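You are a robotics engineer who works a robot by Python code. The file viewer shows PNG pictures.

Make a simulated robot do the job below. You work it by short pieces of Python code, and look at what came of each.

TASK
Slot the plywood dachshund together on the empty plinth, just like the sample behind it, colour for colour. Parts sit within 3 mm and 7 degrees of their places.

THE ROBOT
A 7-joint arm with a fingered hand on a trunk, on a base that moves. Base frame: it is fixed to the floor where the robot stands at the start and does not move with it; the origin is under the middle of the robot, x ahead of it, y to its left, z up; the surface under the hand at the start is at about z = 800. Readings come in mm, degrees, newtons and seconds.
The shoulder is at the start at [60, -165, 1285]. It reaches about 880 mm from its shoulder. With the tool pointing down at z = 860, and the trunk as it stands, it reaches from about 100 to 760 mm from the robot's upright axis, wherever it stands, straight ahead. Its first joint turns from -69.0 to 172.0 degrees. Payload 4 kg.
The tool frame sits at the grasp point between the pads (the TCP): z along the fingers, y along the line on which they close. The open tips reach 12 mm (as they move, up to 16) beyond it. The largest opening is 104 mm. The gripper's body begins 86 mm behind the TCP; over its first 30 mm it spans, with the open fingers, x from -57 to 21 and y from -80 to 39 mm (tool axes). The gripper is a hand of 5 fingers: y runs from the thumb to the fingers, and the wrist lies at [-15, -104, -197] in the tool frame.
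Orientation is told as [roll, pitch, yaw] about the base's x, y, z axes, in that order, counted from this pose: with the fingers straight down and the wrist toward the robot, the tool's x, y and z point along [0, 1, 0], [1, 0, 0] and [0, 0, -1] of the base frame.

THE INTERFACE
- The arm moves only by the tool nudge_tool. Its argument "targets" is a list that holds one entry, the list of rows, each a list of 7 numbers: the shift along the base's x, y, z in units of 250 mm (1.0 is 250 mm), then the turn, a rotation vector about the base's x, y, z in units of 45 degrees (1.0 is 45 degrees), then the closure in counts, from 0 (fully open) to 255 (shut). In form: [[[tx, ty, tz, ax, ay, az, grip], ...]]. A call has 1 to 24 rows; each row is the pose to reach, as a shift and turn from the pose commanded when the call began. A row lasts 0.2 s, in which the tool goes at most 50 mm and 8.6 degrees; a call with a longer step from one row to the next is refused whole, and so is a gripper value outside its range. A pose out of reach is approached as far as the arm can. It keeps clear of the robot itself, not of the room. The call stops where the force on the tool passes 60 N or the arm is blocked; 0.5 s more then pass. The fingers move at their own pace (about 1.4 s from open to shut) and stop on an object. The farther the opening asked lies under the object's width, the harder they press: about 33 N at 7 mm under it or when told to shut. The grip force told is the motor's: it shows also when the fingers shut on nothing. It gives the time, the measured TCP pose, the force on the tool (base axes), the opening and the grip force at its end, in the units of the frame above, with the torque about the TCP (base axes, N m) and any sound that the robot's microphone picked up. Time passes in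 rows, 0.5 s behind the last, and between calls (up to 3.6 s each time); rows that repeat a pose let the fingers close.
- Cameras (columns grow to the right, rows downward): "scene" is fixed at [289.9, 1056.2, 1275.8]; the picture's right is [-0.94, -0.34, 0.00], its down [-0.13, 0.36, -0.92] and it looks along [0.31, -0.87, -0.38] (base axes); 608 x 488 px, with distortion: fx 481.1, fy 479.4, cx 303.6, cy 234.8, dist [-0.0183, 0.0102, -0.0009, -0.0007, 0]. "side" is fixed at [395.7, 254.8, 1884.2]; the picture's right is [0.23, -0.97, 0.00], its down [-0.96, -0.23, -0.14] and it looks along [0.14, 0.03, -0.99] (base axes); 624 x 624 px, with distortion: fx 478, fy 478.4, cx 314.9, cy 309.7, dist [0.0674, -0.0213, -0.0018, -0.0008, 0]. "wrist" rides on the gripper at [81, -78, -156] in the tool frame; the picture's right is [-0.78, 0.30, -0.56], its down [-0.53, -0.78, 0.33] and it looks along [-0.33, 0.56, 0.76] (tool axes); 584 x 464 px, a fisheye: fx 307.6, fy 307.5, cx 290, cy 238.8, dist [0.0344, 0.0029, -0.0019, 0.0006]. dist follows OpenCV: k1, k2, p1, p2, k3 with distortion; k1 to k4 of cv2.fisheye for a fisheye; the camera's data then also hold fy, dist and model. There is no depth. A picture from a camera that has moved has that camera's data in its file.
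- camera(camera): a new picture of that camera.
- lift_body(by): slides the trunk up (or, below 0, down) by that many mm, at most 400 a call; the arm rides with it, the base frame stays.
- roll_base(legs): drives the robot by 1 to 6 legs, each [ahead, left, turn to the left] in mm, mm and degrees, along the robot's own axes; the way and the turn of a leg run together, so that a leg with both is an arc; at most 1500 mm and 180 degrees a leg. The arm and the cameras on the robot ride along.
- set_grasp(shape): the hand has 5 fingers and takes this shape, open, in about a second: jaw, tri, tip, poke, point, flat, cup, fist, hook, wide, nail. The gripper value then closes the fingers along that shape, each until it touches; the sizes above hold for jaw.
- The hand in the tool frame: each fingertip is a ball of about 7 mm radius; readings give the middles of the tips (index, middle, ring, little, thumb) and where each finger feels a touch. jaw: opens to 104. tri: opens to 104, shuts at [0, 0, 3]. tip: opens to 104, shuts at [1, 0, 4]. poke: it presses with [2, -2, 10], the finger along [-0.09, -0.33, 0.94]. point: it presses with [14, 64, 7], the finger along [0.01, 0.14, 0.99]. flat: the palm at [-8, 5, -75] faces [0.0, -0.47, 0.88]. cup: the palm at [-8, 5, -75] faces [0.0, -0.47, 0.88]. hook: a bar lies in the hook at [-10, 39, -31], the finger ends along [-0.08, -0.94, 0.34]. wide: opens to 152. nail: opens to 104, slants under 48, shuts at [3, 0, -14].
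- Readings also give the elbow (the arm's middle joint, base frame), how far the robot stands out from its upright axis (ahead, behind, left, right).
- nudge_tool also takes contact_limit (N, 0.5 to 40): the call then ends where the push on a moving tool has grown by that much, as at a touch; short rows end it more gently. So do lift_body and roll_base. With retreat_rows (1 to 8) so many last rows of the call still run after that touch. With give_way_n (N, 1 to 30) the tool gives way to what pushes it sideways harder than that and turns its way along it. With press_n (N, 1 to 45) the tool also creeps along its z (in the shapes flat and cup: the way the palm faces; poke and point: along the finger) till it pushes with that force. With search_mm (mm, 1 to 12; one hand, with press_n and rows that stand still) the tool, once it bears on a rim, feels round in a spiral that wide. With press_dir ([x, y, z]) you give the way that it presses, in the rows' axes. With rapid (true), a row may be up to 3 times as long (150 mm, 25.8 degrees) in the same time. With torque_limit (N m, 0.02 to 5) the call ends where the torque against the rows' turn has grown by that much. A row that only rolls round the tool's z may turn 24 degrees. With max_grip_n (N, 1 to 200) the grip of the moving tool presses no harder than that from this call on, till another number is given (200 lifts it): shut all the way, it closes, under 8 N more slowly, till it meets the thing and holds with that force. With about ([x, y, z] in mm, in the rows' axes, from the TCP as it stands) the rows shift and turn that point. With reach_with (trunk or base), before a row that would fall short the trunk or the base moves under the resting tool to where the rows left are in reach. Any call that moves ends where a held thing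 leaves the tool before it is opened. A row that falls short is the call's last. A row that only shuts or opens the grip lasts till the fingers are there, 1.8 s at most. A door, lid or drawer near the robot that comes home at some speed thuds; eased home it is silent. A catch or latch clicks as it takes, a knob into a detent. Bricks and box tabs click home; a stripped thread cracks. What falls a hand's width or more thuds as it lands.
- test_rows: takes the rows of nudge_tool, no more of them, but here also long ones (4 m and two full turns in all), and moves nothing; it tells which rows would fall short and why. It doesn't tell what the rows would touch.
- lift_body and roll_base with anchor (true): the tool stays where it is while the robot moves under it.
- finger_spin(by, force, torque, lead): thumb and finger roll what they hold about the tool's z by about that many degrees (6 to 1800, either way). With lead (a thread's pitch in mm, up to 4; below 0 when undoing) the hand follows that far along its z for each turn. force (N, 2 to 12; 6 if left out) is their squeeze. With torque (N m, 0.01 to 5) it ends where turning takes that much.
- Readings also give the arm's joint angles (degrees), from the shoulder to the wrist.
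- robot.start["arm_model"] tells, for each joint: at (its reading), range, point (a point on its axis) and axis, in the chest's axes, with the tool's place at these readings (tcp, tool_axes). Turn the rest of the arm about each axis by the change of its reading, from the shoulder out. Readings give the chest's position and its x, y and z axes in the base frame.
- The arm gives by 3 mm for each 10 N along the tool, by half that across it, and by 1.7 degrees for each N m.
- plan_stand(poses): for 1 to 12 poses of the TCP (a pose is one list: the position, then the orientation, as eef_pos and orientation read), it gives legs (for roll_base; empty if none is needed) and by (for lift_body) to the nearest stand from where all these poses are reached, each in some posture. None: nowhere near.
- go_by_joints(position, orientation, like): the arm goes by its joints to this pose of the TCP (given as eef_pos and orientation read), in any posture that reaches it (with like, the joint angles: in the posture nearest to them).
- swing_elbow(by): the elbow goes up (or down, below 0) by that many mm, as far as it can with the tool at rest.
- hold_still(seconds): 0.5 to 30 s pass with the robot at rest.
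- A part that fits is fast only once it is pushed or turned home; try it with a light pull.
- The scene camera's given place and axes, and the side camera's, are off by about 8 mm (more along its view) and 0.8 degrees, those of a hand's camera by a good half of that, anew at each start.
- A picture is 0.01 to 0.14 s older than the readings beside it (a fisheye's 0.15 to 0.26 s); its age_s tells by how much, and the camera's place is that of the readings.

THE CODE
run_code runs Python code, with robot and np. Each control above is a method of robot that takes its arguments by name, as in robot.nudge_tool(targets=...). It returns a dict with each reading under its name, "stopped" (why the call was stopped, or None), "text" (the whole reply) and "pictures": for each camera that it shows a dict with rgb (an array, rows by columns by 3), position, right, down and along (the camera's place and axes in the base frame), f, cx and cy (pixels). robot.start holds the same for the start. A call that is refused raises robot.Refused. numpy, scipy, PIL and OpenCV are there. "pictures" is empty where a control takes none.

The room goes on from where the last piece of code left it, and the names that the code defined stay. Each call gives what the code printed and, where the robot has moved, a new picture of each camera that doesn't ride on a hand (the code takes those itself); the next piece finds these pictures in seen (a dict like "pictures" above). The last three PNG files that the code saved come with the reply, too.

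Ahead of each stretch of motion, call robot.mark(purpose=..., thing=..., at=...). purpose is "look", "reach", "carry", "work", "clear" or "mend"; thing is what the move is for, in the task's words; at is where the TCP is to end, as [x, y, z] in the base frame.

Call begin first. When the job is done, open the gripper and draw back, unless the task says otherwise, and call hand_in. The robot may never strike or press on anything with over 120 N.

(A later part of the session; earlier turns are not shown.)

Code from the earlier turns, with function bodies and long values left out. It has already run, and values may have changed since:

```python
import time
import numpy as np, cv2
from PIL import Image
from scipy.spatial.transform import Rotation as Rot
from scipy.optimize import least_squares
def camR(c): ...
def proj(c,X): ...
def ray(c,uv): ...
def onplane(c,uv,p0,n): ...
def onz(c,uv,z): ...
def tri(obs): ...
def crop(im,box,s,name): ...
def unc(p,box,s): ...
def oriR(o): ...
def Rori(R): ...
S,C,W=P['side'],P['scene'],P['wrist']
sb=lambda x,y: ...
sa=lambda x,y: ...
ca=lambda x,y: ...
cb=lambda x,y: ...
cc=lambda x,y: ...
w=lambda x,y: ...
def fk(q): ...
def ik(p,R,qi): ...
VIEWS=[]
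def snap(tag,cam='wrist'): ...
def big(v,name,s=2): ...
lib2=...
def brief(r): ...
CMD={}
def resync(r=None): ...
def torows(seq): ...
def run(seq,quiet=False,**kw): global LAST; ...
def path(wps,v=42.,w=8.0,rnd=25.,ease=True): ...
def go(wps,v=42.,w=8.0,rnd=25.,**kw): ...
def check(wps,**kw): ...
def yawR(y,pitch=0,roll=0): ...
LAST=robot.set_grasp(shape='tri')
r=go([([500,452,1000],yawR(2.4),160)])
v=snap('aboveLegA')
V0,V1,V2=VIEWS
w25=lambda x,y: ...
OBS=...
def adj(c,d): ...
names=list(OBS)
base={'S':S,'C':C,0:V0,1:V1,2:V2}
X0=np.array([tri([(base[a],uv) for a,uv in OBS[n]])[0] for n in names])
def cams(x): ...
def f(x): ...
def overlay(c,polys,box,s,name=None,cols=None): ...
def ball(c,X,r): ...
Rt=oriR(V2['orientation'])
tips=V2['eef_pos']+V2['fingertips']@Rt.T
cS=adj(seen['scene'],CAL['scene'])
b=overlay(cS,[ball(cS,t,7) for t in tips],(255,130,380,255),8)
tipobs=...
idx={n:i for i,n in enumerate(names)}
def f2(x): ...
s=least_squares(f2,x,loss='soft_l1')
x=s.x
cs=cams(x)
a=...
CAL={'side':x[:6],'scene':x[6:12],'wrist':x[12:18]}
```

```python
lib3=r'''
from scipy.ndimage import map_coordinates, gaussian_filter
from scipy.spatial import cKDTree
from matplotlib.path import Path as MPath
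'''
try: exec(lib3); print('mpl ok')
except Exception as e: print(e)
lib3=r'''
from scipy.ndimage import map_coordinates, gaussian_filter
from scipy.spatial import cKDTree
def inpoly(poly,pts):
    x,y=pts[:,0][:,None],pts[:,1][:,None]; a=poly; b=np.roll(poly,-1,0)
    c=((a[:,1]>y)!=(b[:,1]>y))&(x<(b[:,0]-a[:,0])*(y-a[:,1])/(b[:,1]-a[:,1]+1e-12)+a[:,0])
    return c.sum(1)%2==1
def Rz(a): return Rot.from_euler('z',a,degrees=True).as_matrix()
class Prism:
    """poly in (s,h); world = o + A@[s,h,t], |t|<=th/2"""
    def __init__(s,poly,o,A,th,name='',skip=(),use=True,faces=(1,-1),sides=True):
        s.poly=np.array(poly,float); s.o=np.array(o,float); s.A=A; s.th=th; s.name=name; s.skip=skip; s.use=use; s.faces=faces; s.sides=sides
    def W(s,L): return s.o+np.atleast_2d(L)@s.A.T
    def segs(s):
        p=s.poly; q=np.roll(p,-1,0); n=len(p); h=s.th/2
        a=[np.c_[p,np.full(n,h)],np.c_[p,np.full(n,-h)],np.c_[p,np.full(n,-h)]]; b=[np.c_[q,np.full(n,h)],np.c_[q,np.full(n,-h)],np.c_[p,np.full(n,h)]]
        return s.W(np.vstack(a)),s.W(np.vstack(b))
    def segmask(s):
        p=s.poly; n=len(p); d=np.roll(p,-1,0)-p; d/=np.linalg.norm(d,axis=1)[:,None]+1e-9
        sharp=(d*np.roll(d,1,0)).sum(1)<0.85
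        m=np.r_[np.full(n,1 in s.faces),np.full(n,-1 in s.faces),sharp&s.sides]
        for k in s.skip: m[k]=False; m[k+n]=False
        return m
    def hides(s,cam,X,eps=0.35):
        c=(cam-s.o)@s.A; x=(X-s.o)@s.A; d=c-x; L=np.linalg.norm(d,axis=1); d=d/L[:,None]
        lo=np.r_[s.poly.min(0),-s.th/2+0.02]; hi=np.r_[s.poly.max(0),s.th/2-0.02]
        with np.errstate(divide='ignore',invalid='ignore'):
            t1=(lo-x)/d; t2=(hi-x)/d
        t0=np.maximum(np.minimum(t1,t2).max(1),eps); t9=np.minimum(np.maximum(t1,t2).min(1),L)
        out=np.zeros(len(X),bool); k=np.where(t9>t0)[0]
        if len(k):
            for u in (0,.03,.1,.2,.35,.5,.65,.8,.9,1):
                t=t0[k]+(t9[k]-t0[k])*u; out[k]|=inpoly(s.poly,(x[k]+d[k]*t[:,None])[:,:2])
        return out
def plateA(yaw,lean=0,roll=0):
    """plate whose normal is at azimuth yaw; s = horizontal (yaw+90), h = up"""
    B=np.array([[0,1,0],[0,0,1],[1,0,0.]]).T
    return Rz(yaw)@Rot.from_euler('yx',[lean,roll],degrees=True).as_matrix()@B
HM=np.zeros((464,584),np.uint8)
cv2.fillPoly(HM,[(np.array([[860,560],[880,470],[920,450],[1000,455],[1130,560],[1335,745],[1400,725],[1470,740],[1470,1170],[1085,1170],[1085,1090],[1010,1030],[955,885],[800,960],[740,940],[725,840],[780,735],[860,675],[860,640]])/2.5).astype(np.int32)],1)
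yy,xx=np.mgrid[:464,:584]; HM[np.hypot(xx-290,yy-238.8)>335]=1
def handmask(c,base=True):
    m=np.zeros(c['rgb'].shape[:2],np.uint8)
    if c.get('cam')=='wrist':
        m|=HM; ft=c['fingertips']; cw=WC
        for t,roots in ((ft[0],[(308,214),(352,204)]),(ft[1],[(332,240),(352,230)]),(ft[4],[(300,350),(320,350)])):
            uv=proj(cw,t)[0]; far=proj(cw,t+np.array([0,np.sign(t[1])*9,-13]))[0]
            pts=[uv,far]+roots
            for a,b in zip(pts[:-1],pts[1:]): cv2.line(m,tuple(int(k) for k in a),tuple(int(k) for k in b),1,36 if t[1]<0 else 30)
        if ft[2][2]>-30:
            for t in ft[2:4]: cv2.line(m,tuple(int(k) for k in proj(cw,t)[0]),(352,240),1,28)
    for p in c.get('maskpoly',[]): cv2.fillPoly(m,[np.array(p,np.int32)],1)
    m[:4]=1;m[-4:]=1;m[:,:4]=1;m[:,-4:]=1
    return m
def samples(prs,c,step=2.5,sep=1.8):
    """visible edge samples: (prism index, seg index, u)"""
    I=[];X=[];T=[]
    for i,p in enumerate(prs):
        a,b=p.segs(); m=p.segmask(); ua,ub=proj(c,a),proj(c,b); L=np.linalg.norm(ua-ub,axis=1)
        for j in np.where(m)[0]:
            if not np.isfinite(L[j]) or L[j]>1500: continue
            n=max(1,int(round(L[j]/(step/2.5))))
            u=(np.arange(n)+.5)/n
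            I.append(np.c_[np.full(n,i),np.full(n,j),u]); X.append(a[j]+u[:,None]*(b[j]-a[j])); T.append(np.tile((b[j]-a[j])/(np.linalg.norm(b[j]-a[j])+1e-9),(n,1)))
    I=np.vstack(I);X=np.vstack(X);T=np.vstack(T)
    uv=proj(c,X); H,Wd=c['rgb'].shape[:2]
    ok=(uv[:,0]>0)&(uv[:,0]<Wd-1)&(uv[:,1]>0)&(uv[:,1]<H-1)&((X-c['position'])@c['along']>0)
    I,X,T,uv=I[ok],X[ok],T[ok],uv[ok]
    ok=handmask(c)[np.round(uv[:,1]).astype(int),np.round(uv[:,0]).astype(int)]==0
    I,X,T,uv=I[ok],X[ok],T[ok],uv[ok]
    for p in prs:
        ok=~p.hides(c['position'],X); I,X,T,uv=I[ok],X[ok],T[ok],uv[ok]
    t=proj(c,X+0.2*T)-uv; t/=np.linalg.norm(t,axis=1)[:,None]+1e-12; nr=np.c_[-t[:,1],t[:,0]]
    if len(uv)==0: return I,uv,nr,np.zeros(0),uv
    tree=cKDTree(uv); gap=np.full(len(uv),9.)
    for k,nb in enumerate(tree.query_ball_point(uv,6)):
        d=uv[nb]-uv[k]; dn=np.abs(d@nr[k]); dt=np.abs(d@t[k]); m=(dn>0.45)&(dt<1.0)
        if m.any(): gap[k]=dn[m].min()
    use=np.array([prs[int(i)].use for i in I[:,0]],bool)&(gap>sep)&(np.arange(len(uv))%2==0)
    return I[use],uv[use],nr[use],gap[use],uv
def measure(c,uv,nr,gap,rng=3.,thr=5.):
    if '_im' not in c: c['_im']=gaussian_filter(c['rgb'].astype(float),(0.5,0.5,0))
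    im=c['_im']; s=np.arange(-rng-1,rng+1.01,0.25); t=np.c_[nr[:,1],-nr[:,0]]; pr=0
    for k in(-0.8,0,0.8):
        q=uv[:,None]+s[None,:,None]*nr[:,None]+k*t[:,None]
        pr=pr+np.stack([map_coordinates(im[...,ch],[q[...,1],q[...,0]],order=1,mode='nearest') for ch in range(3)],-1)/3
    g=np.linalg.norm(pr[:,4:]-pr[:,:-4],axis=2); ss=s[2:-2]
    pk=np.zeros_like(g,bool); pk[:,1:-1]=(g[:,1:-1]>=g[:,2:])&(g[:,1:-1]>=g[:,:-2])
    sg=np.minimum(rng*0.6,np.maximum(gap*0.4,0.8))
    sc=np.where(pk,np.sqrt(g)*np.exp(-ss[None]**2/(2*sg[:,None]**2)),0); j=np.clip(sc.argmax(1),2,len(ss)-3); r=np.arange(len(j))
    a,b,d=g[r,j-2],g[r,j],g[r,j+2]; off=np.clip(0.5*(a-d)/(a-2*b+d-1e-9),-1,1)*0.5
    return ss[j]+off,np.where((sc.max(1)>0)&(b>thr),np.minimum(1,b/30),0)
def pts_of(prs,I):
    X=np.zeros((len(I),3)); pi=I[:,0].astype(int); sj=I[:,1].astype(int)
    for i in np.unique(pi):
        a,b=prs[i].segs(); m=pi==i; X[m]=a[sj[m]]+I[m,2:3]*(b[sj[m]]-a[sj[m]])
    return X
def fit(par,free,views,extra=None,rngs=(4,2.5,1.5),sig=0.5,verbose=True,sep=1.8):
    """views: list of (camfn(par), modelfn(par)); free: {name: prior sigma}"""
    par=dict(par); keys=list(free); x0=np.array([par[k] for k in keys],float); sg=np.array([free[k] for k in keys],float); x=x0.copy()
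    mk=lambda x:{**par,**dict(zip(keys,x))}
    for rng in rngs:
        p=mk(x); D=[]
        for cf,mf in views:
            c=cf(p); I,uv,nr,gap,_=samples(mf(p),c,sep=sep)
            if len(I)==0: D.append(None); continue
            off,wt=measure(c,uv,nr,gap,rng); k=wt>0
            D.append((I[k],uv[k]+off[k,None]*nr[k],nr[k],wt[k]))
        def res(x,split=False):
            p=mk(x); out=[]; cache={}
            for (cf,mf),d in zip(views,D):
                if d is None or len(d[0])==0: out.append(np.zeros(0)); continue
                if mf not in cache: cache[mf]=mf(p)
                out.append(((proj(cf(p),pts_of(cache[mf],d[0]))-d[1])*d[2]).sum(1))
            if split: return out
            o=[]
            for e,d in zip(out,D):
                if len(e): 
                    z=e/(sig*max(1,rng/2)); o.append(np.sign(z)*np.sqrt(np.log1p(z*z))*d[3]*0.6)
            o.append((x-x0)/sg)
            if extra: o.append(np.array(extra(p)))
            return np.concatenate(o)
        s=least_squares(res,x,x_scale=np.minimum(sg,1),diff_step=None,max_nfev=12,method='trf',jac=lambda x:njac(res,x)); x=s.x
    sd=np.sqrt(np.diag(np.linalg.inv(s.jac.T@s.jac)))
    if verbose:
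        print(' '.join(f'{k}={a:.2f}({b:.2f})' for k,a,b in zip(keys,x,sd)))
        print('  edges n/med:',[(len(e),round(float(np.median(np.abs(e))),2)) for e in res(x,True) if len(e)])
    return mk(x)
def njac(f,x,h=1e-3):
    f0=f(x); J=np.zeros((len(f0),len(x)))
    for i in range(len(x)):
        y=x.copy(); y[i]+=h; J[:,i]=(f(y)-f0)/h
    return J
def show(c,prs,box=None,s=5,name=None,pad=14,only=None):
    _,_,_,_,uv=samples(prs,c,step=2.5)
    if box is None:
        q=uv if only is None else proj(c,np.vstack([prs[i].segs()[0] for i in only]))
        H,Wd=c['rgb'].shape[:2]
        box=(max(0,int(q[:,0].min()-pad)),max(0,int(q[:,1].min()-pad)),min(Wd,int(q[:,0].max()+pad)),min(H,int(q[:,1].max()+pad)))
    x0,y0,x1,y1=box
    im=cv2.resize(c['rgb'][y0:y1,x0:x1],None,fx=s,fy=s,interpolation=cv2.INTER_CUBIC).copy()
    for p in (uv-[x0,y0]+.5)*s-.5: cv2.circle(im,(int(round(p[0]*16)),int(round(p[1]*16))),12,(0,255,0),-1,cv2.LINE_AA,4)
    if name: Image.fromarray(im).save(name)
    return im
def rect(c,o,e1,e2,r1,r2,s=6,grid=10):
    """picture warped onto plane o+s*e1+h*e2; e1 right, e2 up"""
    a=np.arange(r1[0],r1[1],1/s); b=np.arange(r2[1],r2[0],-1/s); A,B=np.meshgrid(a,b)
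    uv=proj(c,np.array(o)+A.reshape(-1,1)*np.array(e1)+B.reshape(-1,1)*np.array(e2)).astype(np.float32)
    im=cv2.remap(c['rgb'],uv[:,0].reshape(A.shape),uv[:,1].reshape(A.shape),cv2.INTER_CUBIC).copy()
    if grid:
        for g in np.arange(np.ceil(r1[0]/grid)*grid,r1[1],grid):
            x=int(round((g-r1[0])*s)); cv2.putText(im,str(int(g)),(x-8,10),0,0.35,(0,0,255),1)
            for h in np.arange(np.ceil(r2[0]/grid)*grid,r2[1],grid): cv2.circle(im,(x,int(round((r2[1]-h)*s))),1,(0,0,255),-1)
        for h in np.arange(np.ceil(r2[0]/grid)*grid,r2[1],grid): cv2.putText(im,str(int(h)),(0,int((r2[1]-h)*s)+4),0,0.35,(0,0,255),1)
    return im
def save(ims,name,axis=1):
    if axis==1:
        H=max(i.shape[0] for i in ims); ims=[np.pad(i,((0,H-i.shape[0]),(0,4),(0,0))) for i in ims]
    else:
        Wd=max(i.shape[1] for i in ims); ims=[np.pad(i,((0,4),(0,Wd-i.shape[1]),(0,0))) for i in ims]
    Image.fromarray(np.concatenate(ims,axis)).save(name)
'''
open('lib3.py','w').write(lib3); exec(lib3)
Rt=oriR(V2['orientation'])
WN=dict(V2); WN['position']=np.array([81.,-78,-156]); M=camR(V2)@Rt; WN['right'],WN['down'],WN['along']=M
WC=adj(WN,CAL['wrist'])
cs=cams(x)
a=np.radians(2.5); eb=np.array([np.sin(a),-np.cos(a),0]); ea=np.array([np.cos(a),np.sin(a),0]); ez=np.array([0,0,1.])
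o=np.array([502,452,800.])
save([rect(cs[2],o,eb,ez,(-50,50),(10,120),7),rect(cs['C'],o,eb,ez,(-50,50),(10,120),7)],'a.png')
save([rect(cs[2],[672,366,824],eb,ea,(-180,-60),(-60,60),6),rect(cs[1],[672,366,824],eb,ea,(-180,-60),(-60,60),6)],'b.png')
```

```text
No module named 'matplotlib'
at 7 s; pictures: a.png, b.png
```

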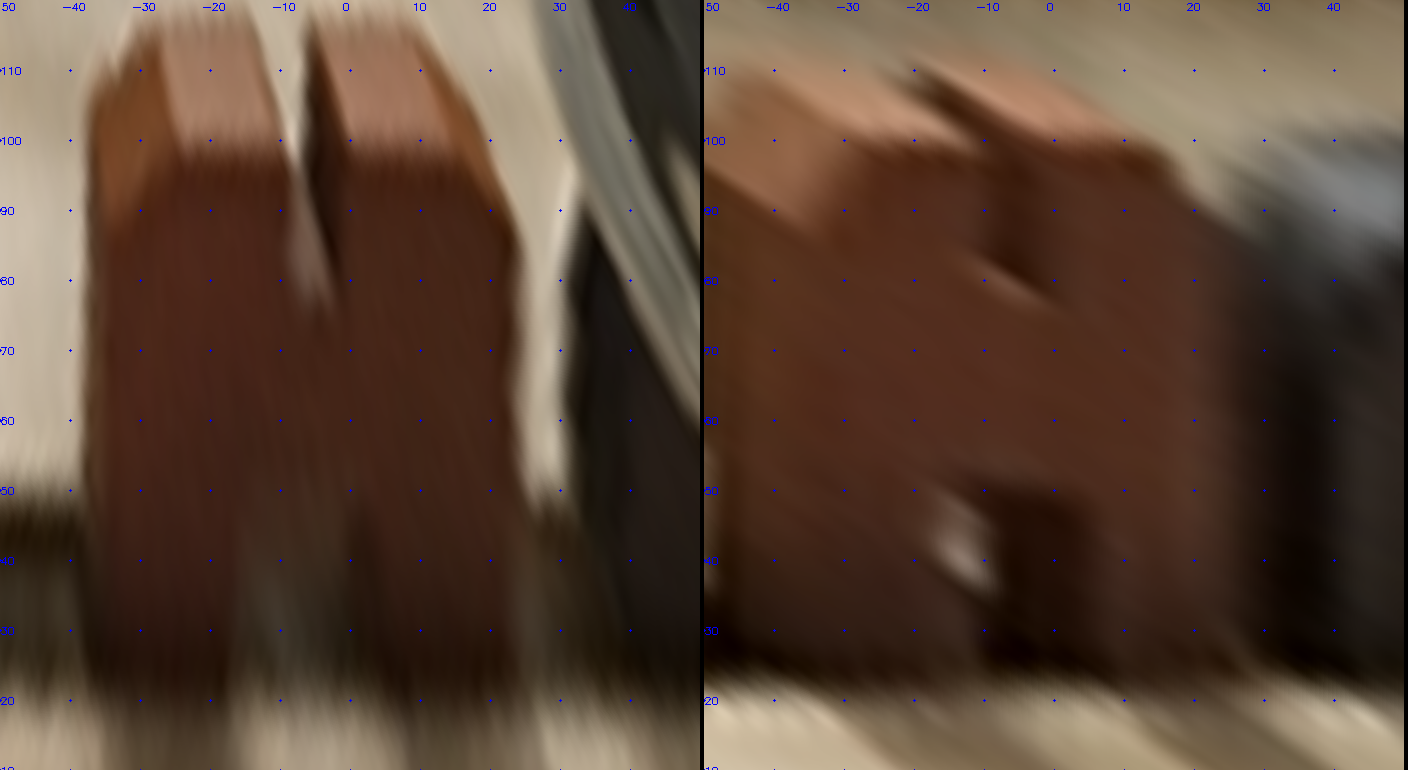

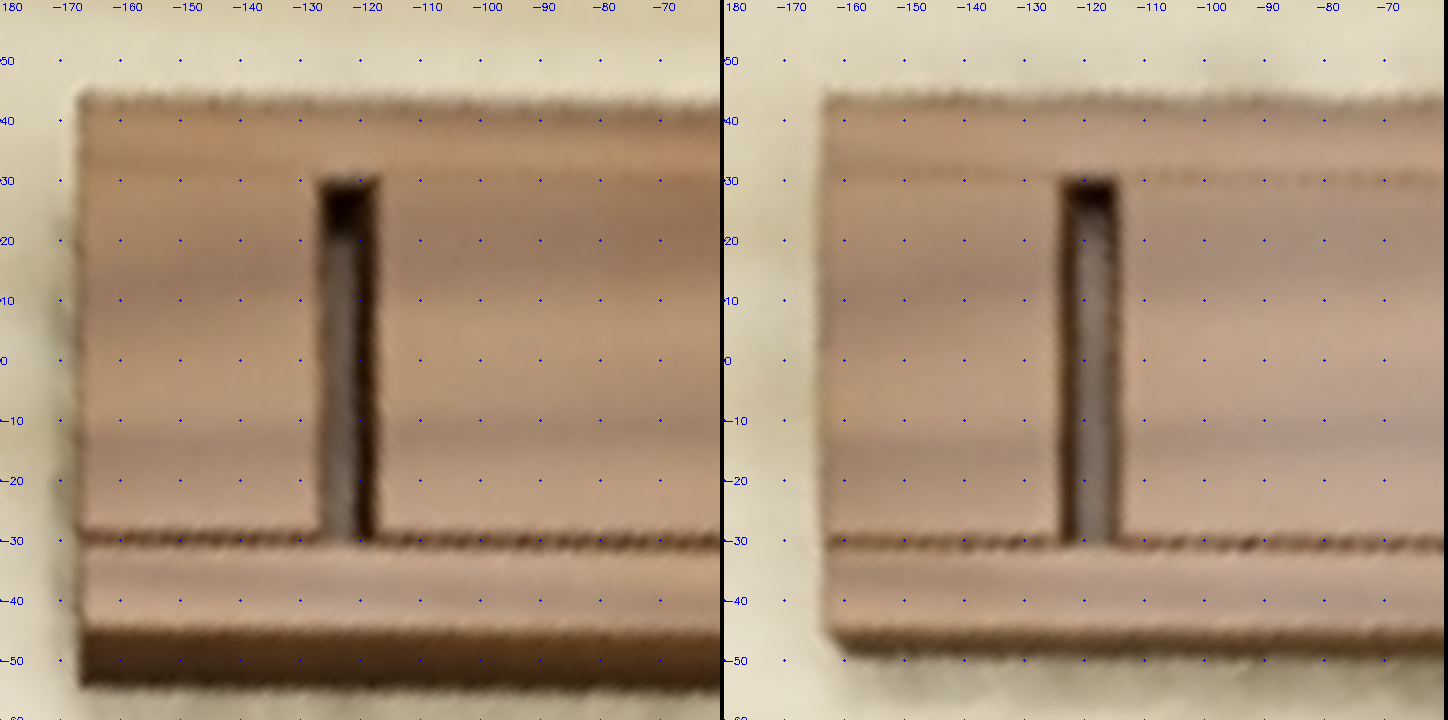

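```python
cS=adj(S,CAL['side']); cC=adj(C,CAL['scene'])
# part extents in the side picture (left end, right end), tops in the scene picture
parts0={'legA':(1,(208,515),(367,552),(440,690)),'black':(1,(387,553),(515,577),(525,585)),'blue':(1,(557,586),(668,606),(585,505)),'earA':(1,(735,620),(815,632),(637,413)),'green':(1,(879,648),(998,667),(692,320)),'legB':(1,(1023,676),(1190,693),(735,203)),
'pink':(2,(116,634),(248,657),(620,826)),'earB':(2,(304,668),(388,683),(680,710)),'grey':(2,(442,694),(572,716),(740,557)),'white':(2,(615,729),(727,745),(787,480)),'tail':(2,(766,753),(860,774),(812,418)),'teal':(2,(929,787),(1075,810),(868,265)),'rump':(2,(1112,822),(1215,836),(900,237)),
'snout':(3,(199,781),(288,795),(860,896)),'red':(3,(345,808),(460,827),(910,667)),'orange':(3,(497,838),(632,860),(950,510)),'head':(3,(664,870),(797,889),(980,488)),'yellow':(3,(833,901),(955,920),(1010,351)),'purple':(3,(992,930),(1136,953),(1040,247))}
ro=np.array([484.5,275.5,0]); RA=Rz(2.7)
for k,(row,l,r,t) in parts0.items():
    a=(1.5-row)*57
    Xt=onplane(cC,ca(*t),ro+RA@[a,0,0],RA[:,0])[0]
    zt=Xt[2]; 
    Xl=onz(cS,sb(*l),850)[0]; Xr=onz(cS,sb(*r),850)[0]
    L=(Xl-ro)@RA; Rr=(Xr-ro)@RA
    bt=(L[1]+Rr[1])/2; Xt=onplane(cC,ca(*t),ro+RA@[0,bt,0],RA[:,1])[0]
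    print(k,'a',round((L[0]+Rr[0])/2,1),'b',round(bt,1),'w',round(L[1]-Rr[1],1),'top',((Xt-ro)@RA))
eb=-RA[:,1]; ea=RA[:,0]
save([rect(cs[1],ro+[0,0,821],eb,ea,(-270,270),(-110,110),3,20),rect(cS,ro+[0,0,821],eb,ea,(-270,270),(-110,110),3,20)],'a.png',0)
```

```text
legA a 29.9 b 181.0 w 71.4 top [ 27.74 181.03 900.96]
black a 29.1 b 108.2 w 56.9 top [ 25.54 108.23 893.95]
blue a 28.3 b 36.5 w 49.2 top [ 26.77  36.45 883.93]
earA a 28.0 b -35.4 w 35.1 top [ 27.97 -35.44 882.27]
green a 27.2 b -107.5 w 52.0 top [  25.94 -107.47  885.77]
legB a 28.6 b -180.6 w 71.7 top [  26.63 -180.56  902.21]
pink a -26.3 b 215.9 w 58.1 top [-28.05 215.93 892.16]
earB a -26.4 b 143.6 w 37.0 top [-26.65 143.61 882.79]
grey a -26.5 b 72.6 w 57.1 top [-27.71  72.64 892.59]
white a -27.4 b 0.4 w 48.8 top [-27.8    0.35 882.74]
tail a -27.7 b -61.9 w 41.4 top [-24.5  -61.89 875.46]
teal a -27.8 b -144.2 w 63.0 top [ -28.18 -144.17  898.05]
rump a -28.2 b -214.0 w 44.0 top [ -29.47 -213.97  882.4 ]
snout a -81.7 b 177.2 w 38.7 top [-81.22 177.17 856.9 ]
red a -82.0 b 107.6 w 50.1 top [-81.63 107.57 884.76]
orange a -82.7 b 36.6 w 58.7 top [-81.7   36.65 897.67]
head a -82.7 b -35.6 w 57.4 top [-82.81 -35.64 870.46]
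yellow a -83.0 b -106.5 w 52.4 top [ -82.47 -106.54  887.69]
purple a -82.7 b -179.6 w 61.5 top [ -83.6  -179.63  897.39]
at 7 s; pictures: a.png
```

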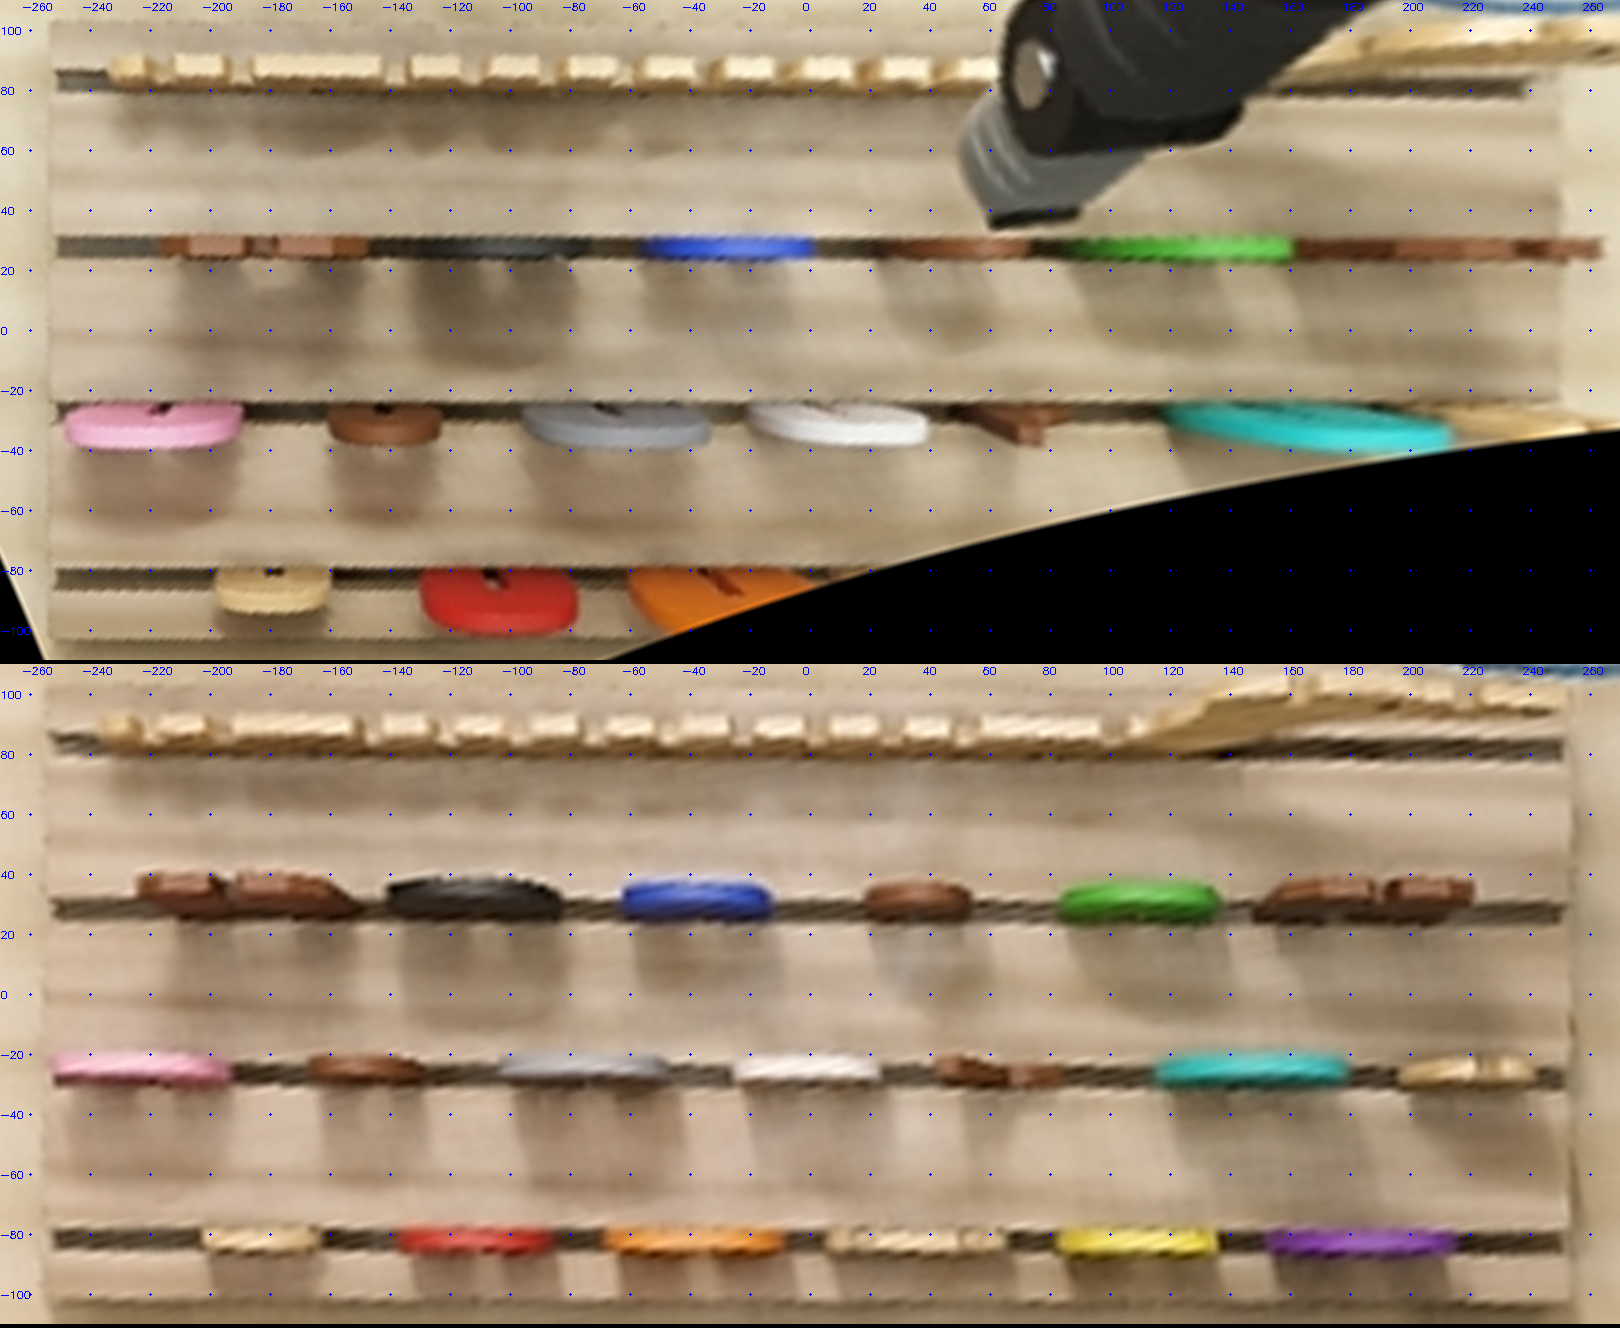

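```python
lib4=r'''
def sup(w,h,n,N=28):
    t=(np.arange(N)+.5)*2*np.pi/N-np.pi/2; c,s=np.cos(t),np.sin(t)
    return np.c_[w/2*np.sign(c)*np.abs(c)**(2/n),h/2*np.sign(s)*np.abs(s)**(2/n)]
def sym(half): 
    half=np.array(half,float); return np.vstack([half,(half*[-1,1])[::-1]])
def legpoly(p):
    # origin: top centre
    H,Wd=p['legH'],p['legW']/2
    return sym([(p['legG'],-p['legGt']),(p['legG'],-H),(Wd,-H),(Wd,-p['legC']),(p['legT'],0),(p['slotW']+p['cham'],0),(p['slotW'],-p['chamH']),(p['slotW'],-p['legN'])])
def plinth(p,pre='p'):
    o=np.array([p[pre+'x'],p[pre+'y'],0]); A=plateA(p[pre+'yaw']); dz=p.get(pre+'dz',0); o[2]=dz
    L,D,w,zt,z0,zs=p['pL'],p['pD'],p['pSw'],p['pzt'],p['z0'],p['pzs']
    top=[(L,z0),(L,zt),(D+w,zt),(D+3.3,zt-2),(D+3.3,z0+4),(D-3.3,z0+4),(D-3.3,zt-2),(D-w,zt)]
    n=len(top); out=[Prism(sym(top),o,A,2*p['pC'],'plinth',faces=())]
    for sgn in(1,-1):
        out.append(Prism([(L,z0),(L,zs),(-L,zs),(-L,z0)],o+A[:,2]*sgn*(p['pW']+p['pC'])/2,A,p['pW']-p['pC'],'rail',faces=(sgn,)))
    return out
def rack(p):
    o=np.array([p['rx'],p['ry'],0]); A=plateA(p['ryaw']-90); g,w,z=p['gP'],p['gW'],p['rz']; zb=p['gz']
    half=[(p['rW'],p['z0']),(p['rW'],z),(1.5*g+w,z),(1.5*g+w,zb),(1.5*g-w,zb),(1.5*g-w,z),(.5*g+w,z),(.5*g+w,zb),(.5*g-w,zb),(.5*g-w,z)]
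    return [Prism(sym(half),o,A,2*p['rL'],'rack')]
ROW={'legA':1,'black':1,'blue':1,'earA':1,'green':1,'legB':1,'pink':2,'earB':2,'grey':2,'white':2,'tail':2,'teal':2,'rump':2,'snout':3,'red':3,'orange':3,'head':3,'yellow':3,'purple':3,'spine':0}
RIBS=['yellow','blue','white','red','green','pink','black','orange','teal','purple','grey']
def poly_of(p,k):
    """outline with origin at top centre"""
    if k.startswith('leg'): return legpoly(p)
    if k in POLY: return POLY[k](p)
    kk='ear' if k.startswith('ear') else k
    return sup(p[kk+'_w'],p[kk+'_h'],p['sn'] if k in RIBS else p[kk+'_n'])-[0,p[kk+'_h']/2]
POLY={}
def height_of(p,k): return -poly_of(p,k)[:,1].min() if (k in POLY or k.startswith('leg')) else p[('ear' if k.startswith('ear') else k)+'_h']
def rackpose(p,k):
    A=plateA(p['ryaw']+p.get(k+'_yaw',0),p.get(k+'_lean',0),p.get(k+'_roll',0)); H=height_of(p,k)
    bot=np.array([p['rx'],p['ry'],p['gz']])+Rz(p['ryaw'])@[(1.5-ROW[k])*p['gP']+p.get(k+'_a',0),p[k+'_b'],0]
    return bot+A[:,1]*H,A
def rackpart(p,k,use=True):
    o,A=rackpose(p,k); return Prism(poly_of(p,k),o,A,p['th'],k,use=use)
D6=['tx','ty','tz','rx','ry','rz']
def camfn(v,vid=None):
    cam=v['cam']
    def cf(p):
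        c=v
        if vid is not None: c=adjw(c,[p[f'v{vid}{k}'] for k in D6])
        c=adj(c,np.array([p[cam+k] for k in D6]))
        return c
    if '_im' not in v: v['_im']=gaussian_filter(v['rgb'].astype(float),(0.5,0.5,0))
    return cf
def adjw(c,d):
    """shift / turn of the tool about its TCP, base axes"""
    c=dict(c); Q=Rot.from_rotvec(np.radians(d[3:6])).as_matrix(); e=c['eef_pos']
    c['position']=e+Q@(c['position']-e)+d[:3]
    for k in('right','down','along'): c[k]=Q@c[k]
    return c
'''
open('lib4.py','w').write(lib4); exec(lib4)
par=dict(px=672.3,py=366.5,pyaw=2.4,pL=164,pD=120,pSw=4.7,pzt=824,pzs=822,z0=804,pC=30,pW=44.5,
 rx=484.5,ry=276.5,ryaw=2.6,gP=55,gW=3.5,rz=821,gz=809,rW=102,rL=254,th=6,
 legH=89,legW=59,legG=11,legGt=48,legC=13,legT=18.5,slotW=3.3,cham=1.2,chamH=2,legN=21,sn=2.5)
for k,b,wd,t in [('legA',181,0,0),('black',108,57,894),('blue',36,49,884),('earA',-36,35,882),('green',-108,52,886),('legB',-181,0,0),('pink',216,57,892),('earB',144,35,882),('grey',72,57,892),('white',0,49,883),('tail',-65,30,872),('teal',-144,62,898),('rump',-215,44,882),('snout',179,38,857),('red',108,50,885),('orange',36,59,897),('head',-36,57,870),('yellow',-107,52,887),('purple',-180,61,897)]:
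    par[k+'_b']=b; par[k+'_a']=0; par[k+'_lean']=0; par[k+'_roll']=0; par[k+'_yaw']=0
    kk='ear' if k.startswith('ear') else k
    if wd: par[kk+'_w']=wd; par[kk+'_h']=t-1-809; par[kk+'_n']=2.3
for cam in CAL:
    for k,a in zip(D6,CAL[cam]): par[cam+k]=a
for i in range(200):
    for k in D6: par[f'v{i}{k}']=0.
S['cam']='side'; C['cam']='scene'
INRACK=[k for k in ROW if k!='spine']
def spine_occ(p):
    o=np.array([p['rx'],p['ry'],0])+Rz(p['ryaw'])@[1.5*p['gP'],0,0]
    return Prism([(234,809),(234,852),(-105,852),(-130,945),(-180,945),(-235,915),(-235,890),(-165,890),(-135,809)],o,plateA(p['ryaw']),8,use=False)
def M0(p): return plinth(p)+rack(p)+[spine_occ(p)]+[rackpart(p,k,use=k not in('tail','head','rump')) for k in INRACK]
def tipres(p):
    c=adj(WN,np.array([p['wrist'+k] for k in D6])); ft=V2['fingertips']; r=[]
    for j,(a,t,uv,sg) in zip((0,1,4),tipobs): r+=list((proj(c,ft[j])[0]-uv)/1.5)
    return r
views=[(camfn(S),M0),(camfn(C),M0)]+[(camfn(VIEWS[i],i),M0) for i in range(3)]
free={k:3 for k in 'px py pL pD pSw pzt pzs z0 pW rx ry rz rW rL gP gW'.split()}; free.update(pyaw=1,ryaw=1)
for cam in CAL:
    for k in D6: free[cam+k]=5 if k[0]=='t' else 0.5
for i in range(3):
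    for k in D6: free[f'v{i}{k}']=0.5 if k[0]=='t' else 0.1
t=time.time(); par=fit(par,free,views,extra=tipres,rngs=(4,3,2)); print(time.time()-t)
show(views[4][0](par),M0(par),box=(70,150,450,464),s=4,name='a.png');
```

```text
px=672.66(0.72) py=366.09(0.76) pL=165.31(0.20) pD=120.26(0.16) pSw=4.74(0.13) pzt=825.24(0.42) pzs=823.34(0.41) z0=803.90(0.37) pW=44.71(0.09) rx=484.15(0.69) ry=275.49(0.71) rz=823.35(0.32) rW=102.34(0.15) rL=255.08(0.20) gP=55.06(0.07) gW=3.80(0.04) pyaw=2.40(0.09) ryaw=2.40(0.08) sidetx=1.08(3.33) sidety=-3.60(1.92) sidetz=-5.03(1.18) siderx=0.49(0.10) sidery=0.13(0.17) siderz=-0.50(0.08) scenetx=5.79(1.43) scenety=1.63(0.98) scenetz=-0.58(1.34) scenerx=0.75(0.06) scenery=0.21(0.08) scenerz=-0.46(0.07) wristtx=5.88(0.60) wristty=-1.35(0.59) wristtz=-4.04(0.75) wristrx=-0.22(0.08) wristry=0.14(0.08) wristrz=-0.22(0.09) v0tx=0.04(0.48) v0ty=-0.66(0.39) v0tz=0.17(0.40) v0rx=-0.09(0.08) v0ry=0.04(0.07) v0rz=-0.05(0.06) v1tx=-0.07(0.36) v1ty=1.57(0.39) v1tz=0.30(0.35) v1rx=0.15(0.07) v1ry=-0.17(0.07) v1rz=0.06(0.06) v2tx=0.09(0.40) v2ty=-0.88(0.37) v2tz=-0.31(0.35) v2rx=-0.10(0.07) v2ry=0.07(0.07) v2rz=-0.00(0.06)
  edges n/med: [(1568, 0.2), (1185, 0.17), (881, 0.16), (1500, 0.2), (1390, 0.19)]
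32.00978708267212
at 7 s; pictures: a.png
```

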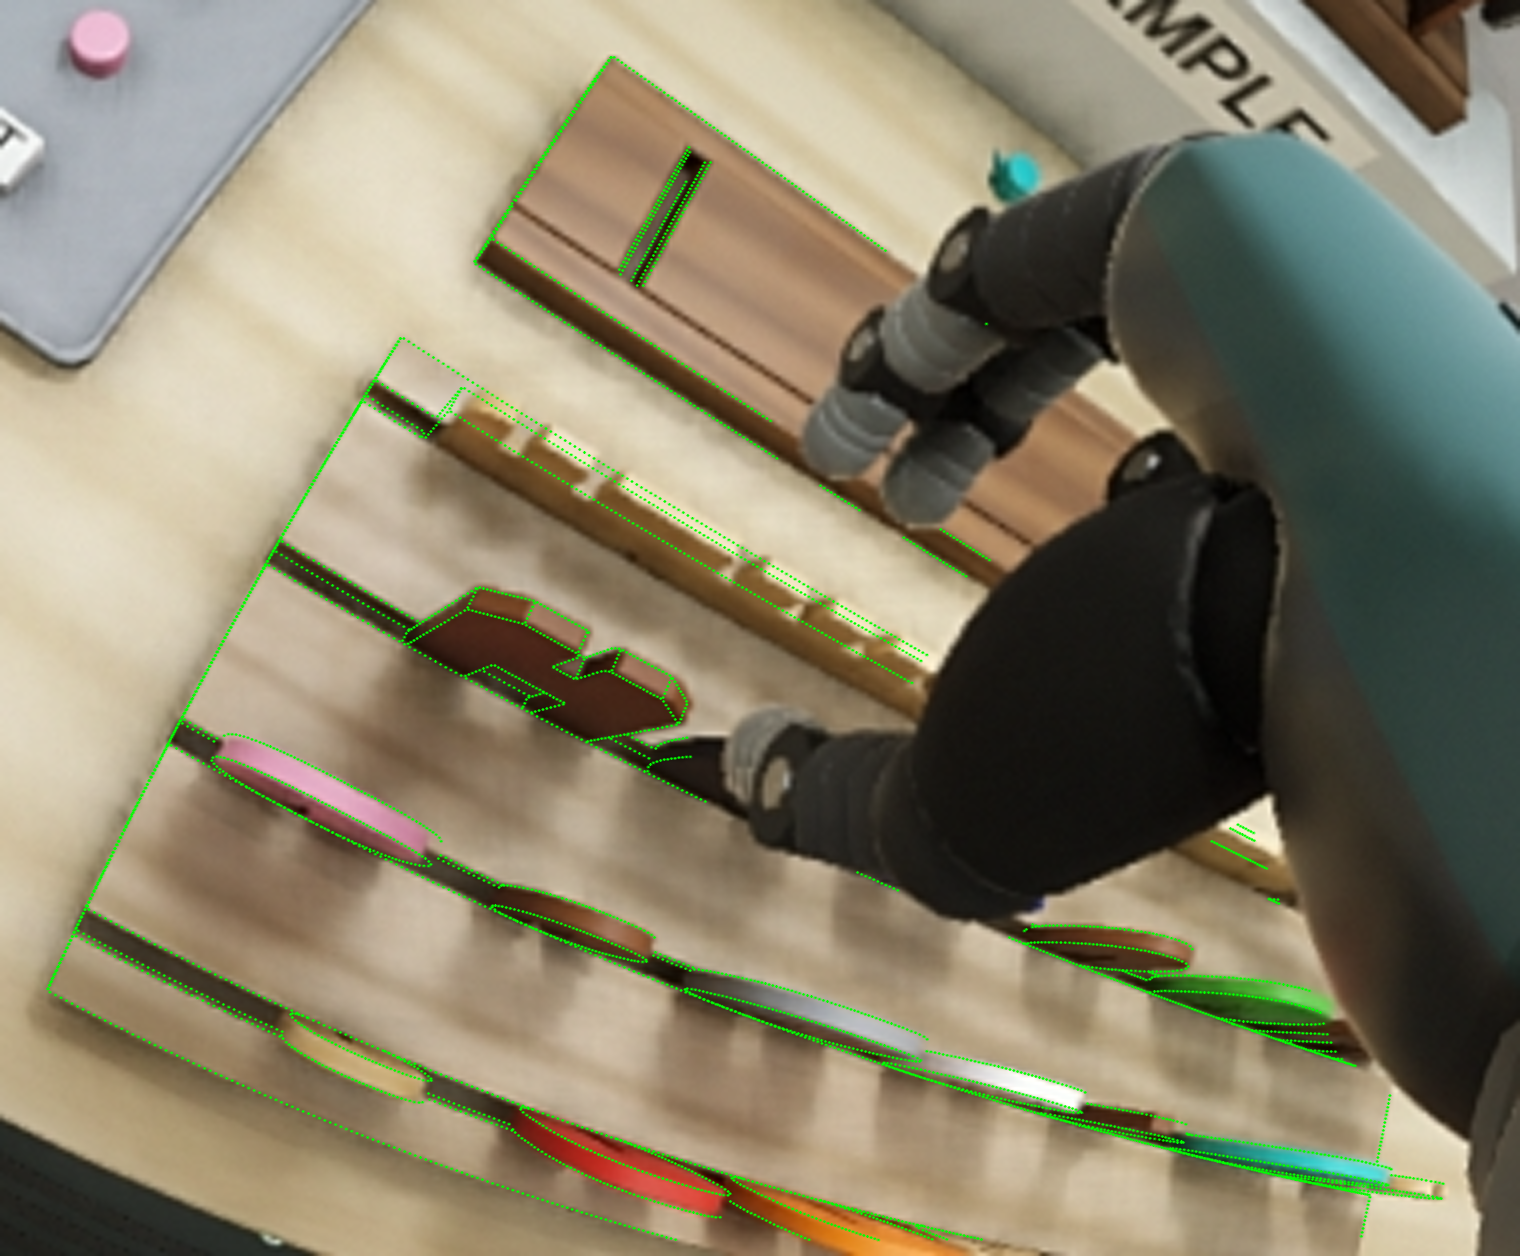

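```python
lib3b=r'''
def fit(par,free,views,extra=None,rngs=(4,2.5,1.5),sig=0.5,verbose=True,sep=1.8,mean=None,its=4,hide=()):
    """Gauss-Newton with Cauchy weights; views: (camfn, modelfn); free: {name: prior sigma}"""
    par=dict(par); keys=list(free); x=np.array([par[k] for k in keys],float); sg=np.array([free[k] for k in keys],float)
    x0=np.array([(mean or {}).get(k,0. if (k[0]=='v' and k[1].isdigit()) else par[k]) for k in keys],float)
    mk=lambda x:{**par,**dict(zip(keys,x))}
    sigof=lambda pr:(pr.poly.tobytes(),pr.o.tobytes(),pr.A.tobytes(),pr.th)
    for rng in rngs:
        p=mk(x); D=[]
        for cf,mf in views:
            c=cf(p); I,uv,nr,gap,_=samples(mf(p),c,sep=sep)
            if len(I)==0: D.append(None); continue
            off,wt=measure(c,uv,nr,gap,rng); k=wt>0
            D.append((I[k],uv[k]+off[k,None]*nr[k],nr[k],wt[k]) if k.any() else None)
        act=[(cf,mf,d) for (cf,mf),d in zip(views,D) if d is not None]
        def ev(x,ref=None):
            p=mk(x); ms={}; out=[]
            for n,(cf,mf,d) in enumerate(act):
                if mf not in ms: m=mf(p); ms[mf]=(m,[sigof(a) for a in m])
                m,sgn=ms[mf]; c=cf(p); cs=(c['position'].tobytes(),c['right'].tobytes(),c['down'].tobytes())
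                if ref is None: X=pts_of(m,d[0]); e=((proj(c,X)-d[1])*d[2]).sum(1)
                else:
                    X0,e0,sg0,cs0=ref[n]; ch=[i for i in range(len(m)) if sgn[i]!=sg0[i]]; X=X0; e=e0
                    k=np.isin(d[0][:,0],ch) if ch else np.zeros(len(e0),bool)
                    if k.any(): X=X0.copy(); X[k]=pts_of(m,d[0][k])
                    if cs!=cs0: e=((proj(c,X)-d[1])*d[2]).sum(1)
                    elif k.any(): e=e0.copy(); e[k]=((proj(c,X[k])-d[1][k])*d[2][k]).sum(1)
                out.append((X,e,sgn,cs))
            return out,(np.array(extra(p),float) if extra else np.zeros(0))
        ref,ex=ev(x); e0=np.concatenate([a[1] for a in ref]); J=np.zeros((len(e0),len(x))); Jx=np.zeros((len(ex),len(x))); h=1e-3
        for i in range(len(x)):
            y=x.copy(); y[i]+=h; o,e2=ev(y,ref); J[:,i]=(np.concatenate([a[1] for a in o])-e0)/h; Jx[:,i]=(e2-ex)/h
        wt=np.concatenate([d[3] for _,_,d in act])*0.6; dx=np.zeros(len(x)); s_=sig*max(1,rng/2)
        for it in range(12):
            e=e0+J@dx; ww=(wt/s_)**2/(1+(e/(s_*(2 if it<2 else 1)))**2)
            Hs=J.T@(J*ww[:,None])+np.diag(1/sg**2)+Jx.T@Jx
            dx=-np.linalg.solve(Hs,J.T@(ww*e0)+(x-x0)/sg**2+Jx.T@ex)
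        x=x+dx
    sd=np.sqrt(np.diag(np.linalg.inv(Hs)))
    if verbose:
        print(' '.join(f'{k}={a:.2f}({b:.2f})' for k,a,b in zip(keys,x,sd) if not any(k.startswith(h_) or k.endswith(h_) for h_ in hide)))
        print('  edges n/med:',[(len(a[1]),round(float(np.median(np.abs(a[1]))),2)) for a in ev(x)[0]])
    return mk(x)
'''
open('lib3b.py','w').write(lib3b); exec(lib3b)
MEAN={cam+k:0. for cam in CAL for k in D6}
free={k:3 for k in 'px py pL pD pSw pzt pzs z0 pW rx ry rz rW rL gP gW gz legW legH legT legC legN legG legGt'.split()}; free.update(pyaw=1,ryaw=1,th=.5,sn=.5,slotW=.5)
for cam in CAL:
    for k in D6: free[cam+k]=6 if k[0]=='t' else 0.5
for i in range(3):
    for k in D6: free[f'v{i}{k}']=0.8 if k[0]=='t' else 0.15
for k in INRACK:
    if k in('tail','head','rump'): continue
    free[k+'_b']=2; free[k+'_lean']=1.; free[k+'_a']=0.3; MEAN[k+'_lean']=0; MEAN[k+'_a']=0
    kk='ear' if k.startswith('ear') else k
    if not k.startswith('leg'): free[kk+'_w']=3; free[kk+'_h']=3
free['ear_n']=.5; free['snout_n']=.5
t=time.time(); par=fit(par,free,views,extra=tipres,rngs=(3,2,2,1.5),mean=MEAN,hide=('_a',)); print(time.time()-t)
cs=[v[0](par) for v in views]
RA=Rz(par['ryaw']); eb=-RA[:,1]; ea=RA[:,0]; ro=np.array([par['rx'],par['ry'],0])
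o=ro+ea*(82.5-3)
save([rect(cs[2],o,eb,ez,(-40,260),(810,970),5,10),rect(cs[4],o,eb,ez,(-245,55),(810,880),5,10)],'a.png',0)
o=np.array([925,380,0.])
save([rect(cs[0],o,eb,ez,(-220,290),(940,1160),3,20),rect(cs[3],o,eb,ez,(-220,290),(940,1160),3,20)],'b.png',0)
```

```text
px=673.21(0.99) py=365.26(0.96) pL=165.07(0.32) pD=120.20(0.36) pSw=4.63(0.43) pzt=825.03(1.18) pzs=822.79(1.17) z0=803.35(1.17) pW=44.69(0.11) rx=484.92(0.93) ry=274.81(0.89) rz=822.56(1.16) rW=102.22(0.21) rL=254.74(0.43) gP=55.03(0.11) gW=3.83(0.04) gz=807.85(1.21) legW=59.52(0.45) legH=91.53(0.71) legT=19.76(0.33) legC=13.27(0.85) legN=21.14(1.43) legG=10.81(1.44) legGt=48.39(1.81) pyaw=2.43(0.12) ryaw=2.41(0.11) th=5.99(0.07) sn=2.46(0.12) slotW=3.36(0.22) sidetx=-3.21(3.68) sidety=-1.03(2.29) sidetz=-2.75(2.06) siderx=0.33(0.12) sidery=-0.14(0.19) siderz=-0.46(0.11) scenetx=6.21(1.85) scenety=2.70(1.28) scenetz=1.65(2.09) scenerx=0.70(0.06) scenery=0.24(0.11) scenerz=-0.54(0.08) wristtx=5.20(0.67) wristty=-1.04(0.73) wristtz=-2.87(1.48) wristrx=-0.27(0.12) wristry=0.02(0.11) wristrz=-0.19(0.12) v0tx=-0.29(0.73) v0ty=-0.38(0.70) v0tz=0.35(0.58) v0rx=-0.05(0.11) v0ry=-0.02(0.11) v0rz=-0.06(0.09) v1tx=0.05(0.56) v1ty=2.09(0.59) v1tz=0.19(0.53) v1rx=0.07(0.10) v1ry=-0.11(0.10) v1rz=0.05(0.09) v2tx=0.25(0.61) v2ty=-1.62(0.59) v2tz=-0.30(0.52) v2rx=0.00(0.10) v2ry=0.10(0.10) v2rz=-0.00(0.09) legA_b=180.26(0.38) legA_lean=0.02(0.21) black_b=108.38(0.80) black_lean=-0.09(0.27) black_w=55.43(1.55) black_h=82.88(1.26) blue_b=36.31(1.20) blue_lean=-0.04(0.32) blue_w=48.26(2.31) blue_h=72.92(1.44) earA_b=-36.09(0.71) earA_lean=-0.05(0.32) ear_w=35.08(1.22) ear_h=73.66(1.24) green_b=-107.94(0.47) green_lean=0.04(0.30) green_w=51.03(1.05) green_h=74.86(1.14) legB_b=-180.09(0.38) legB_lean=0.06(0.22) pink_b=215.29(0.77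) pink_lean=-0.02(0.20) pink_w=54.55(1.44) pink_h=79.06(0.97) earB_b=143.80(0.66) earB_lean=-0.04(0.23) grey_b=71.52(0.86) grey_lean=0.11(0.21) grey_w=55.46(1.72) grey_h=80.57(1.12) white_b=-0.52(1.01) white_lean=0.09(0.27) white_w=47.61(1.98) white_h=71.50(1.24) teal_b=-144.01(0.72) teal_lean=0.03(0.22) teal_w=59.57(1.47) teal_h=86.00(1.46) snout_b=178.92(0.96) snout_lean=0.07(0.39) snout_w=38.50(2.24) snout_h=47.40(1.35) red_b=107.59(0.56) red_lean=-0.04(0.24) red_w=49.17(1.19) red_h=74.01(1.36) orange_b=35.57(1.24) orange_lean=-0.15(0.26) orange_w=58.86(2.37) orange_h=87.60(2.49) yellow_b=-107.06(1.92) yellow_lean=-0.08(0.33) yellow_w=52.01(2.95) yellow_h=77.17(2.88) purple_b=-180.00(1.72) purple_lean=-0.09(0.24) purple_w=60.78(2.81) purple_h=86.75(2.52) ear_n=2.41(0.30) snout_n=2.39(0.37)
  edges n/med: [(1450, 0.19), (1127, 0.15), (880, 0.13), (1438, 0.15), (1316, 0.16)]
10.385647296905518
at 7 s; pictures: a.png, b.png
```

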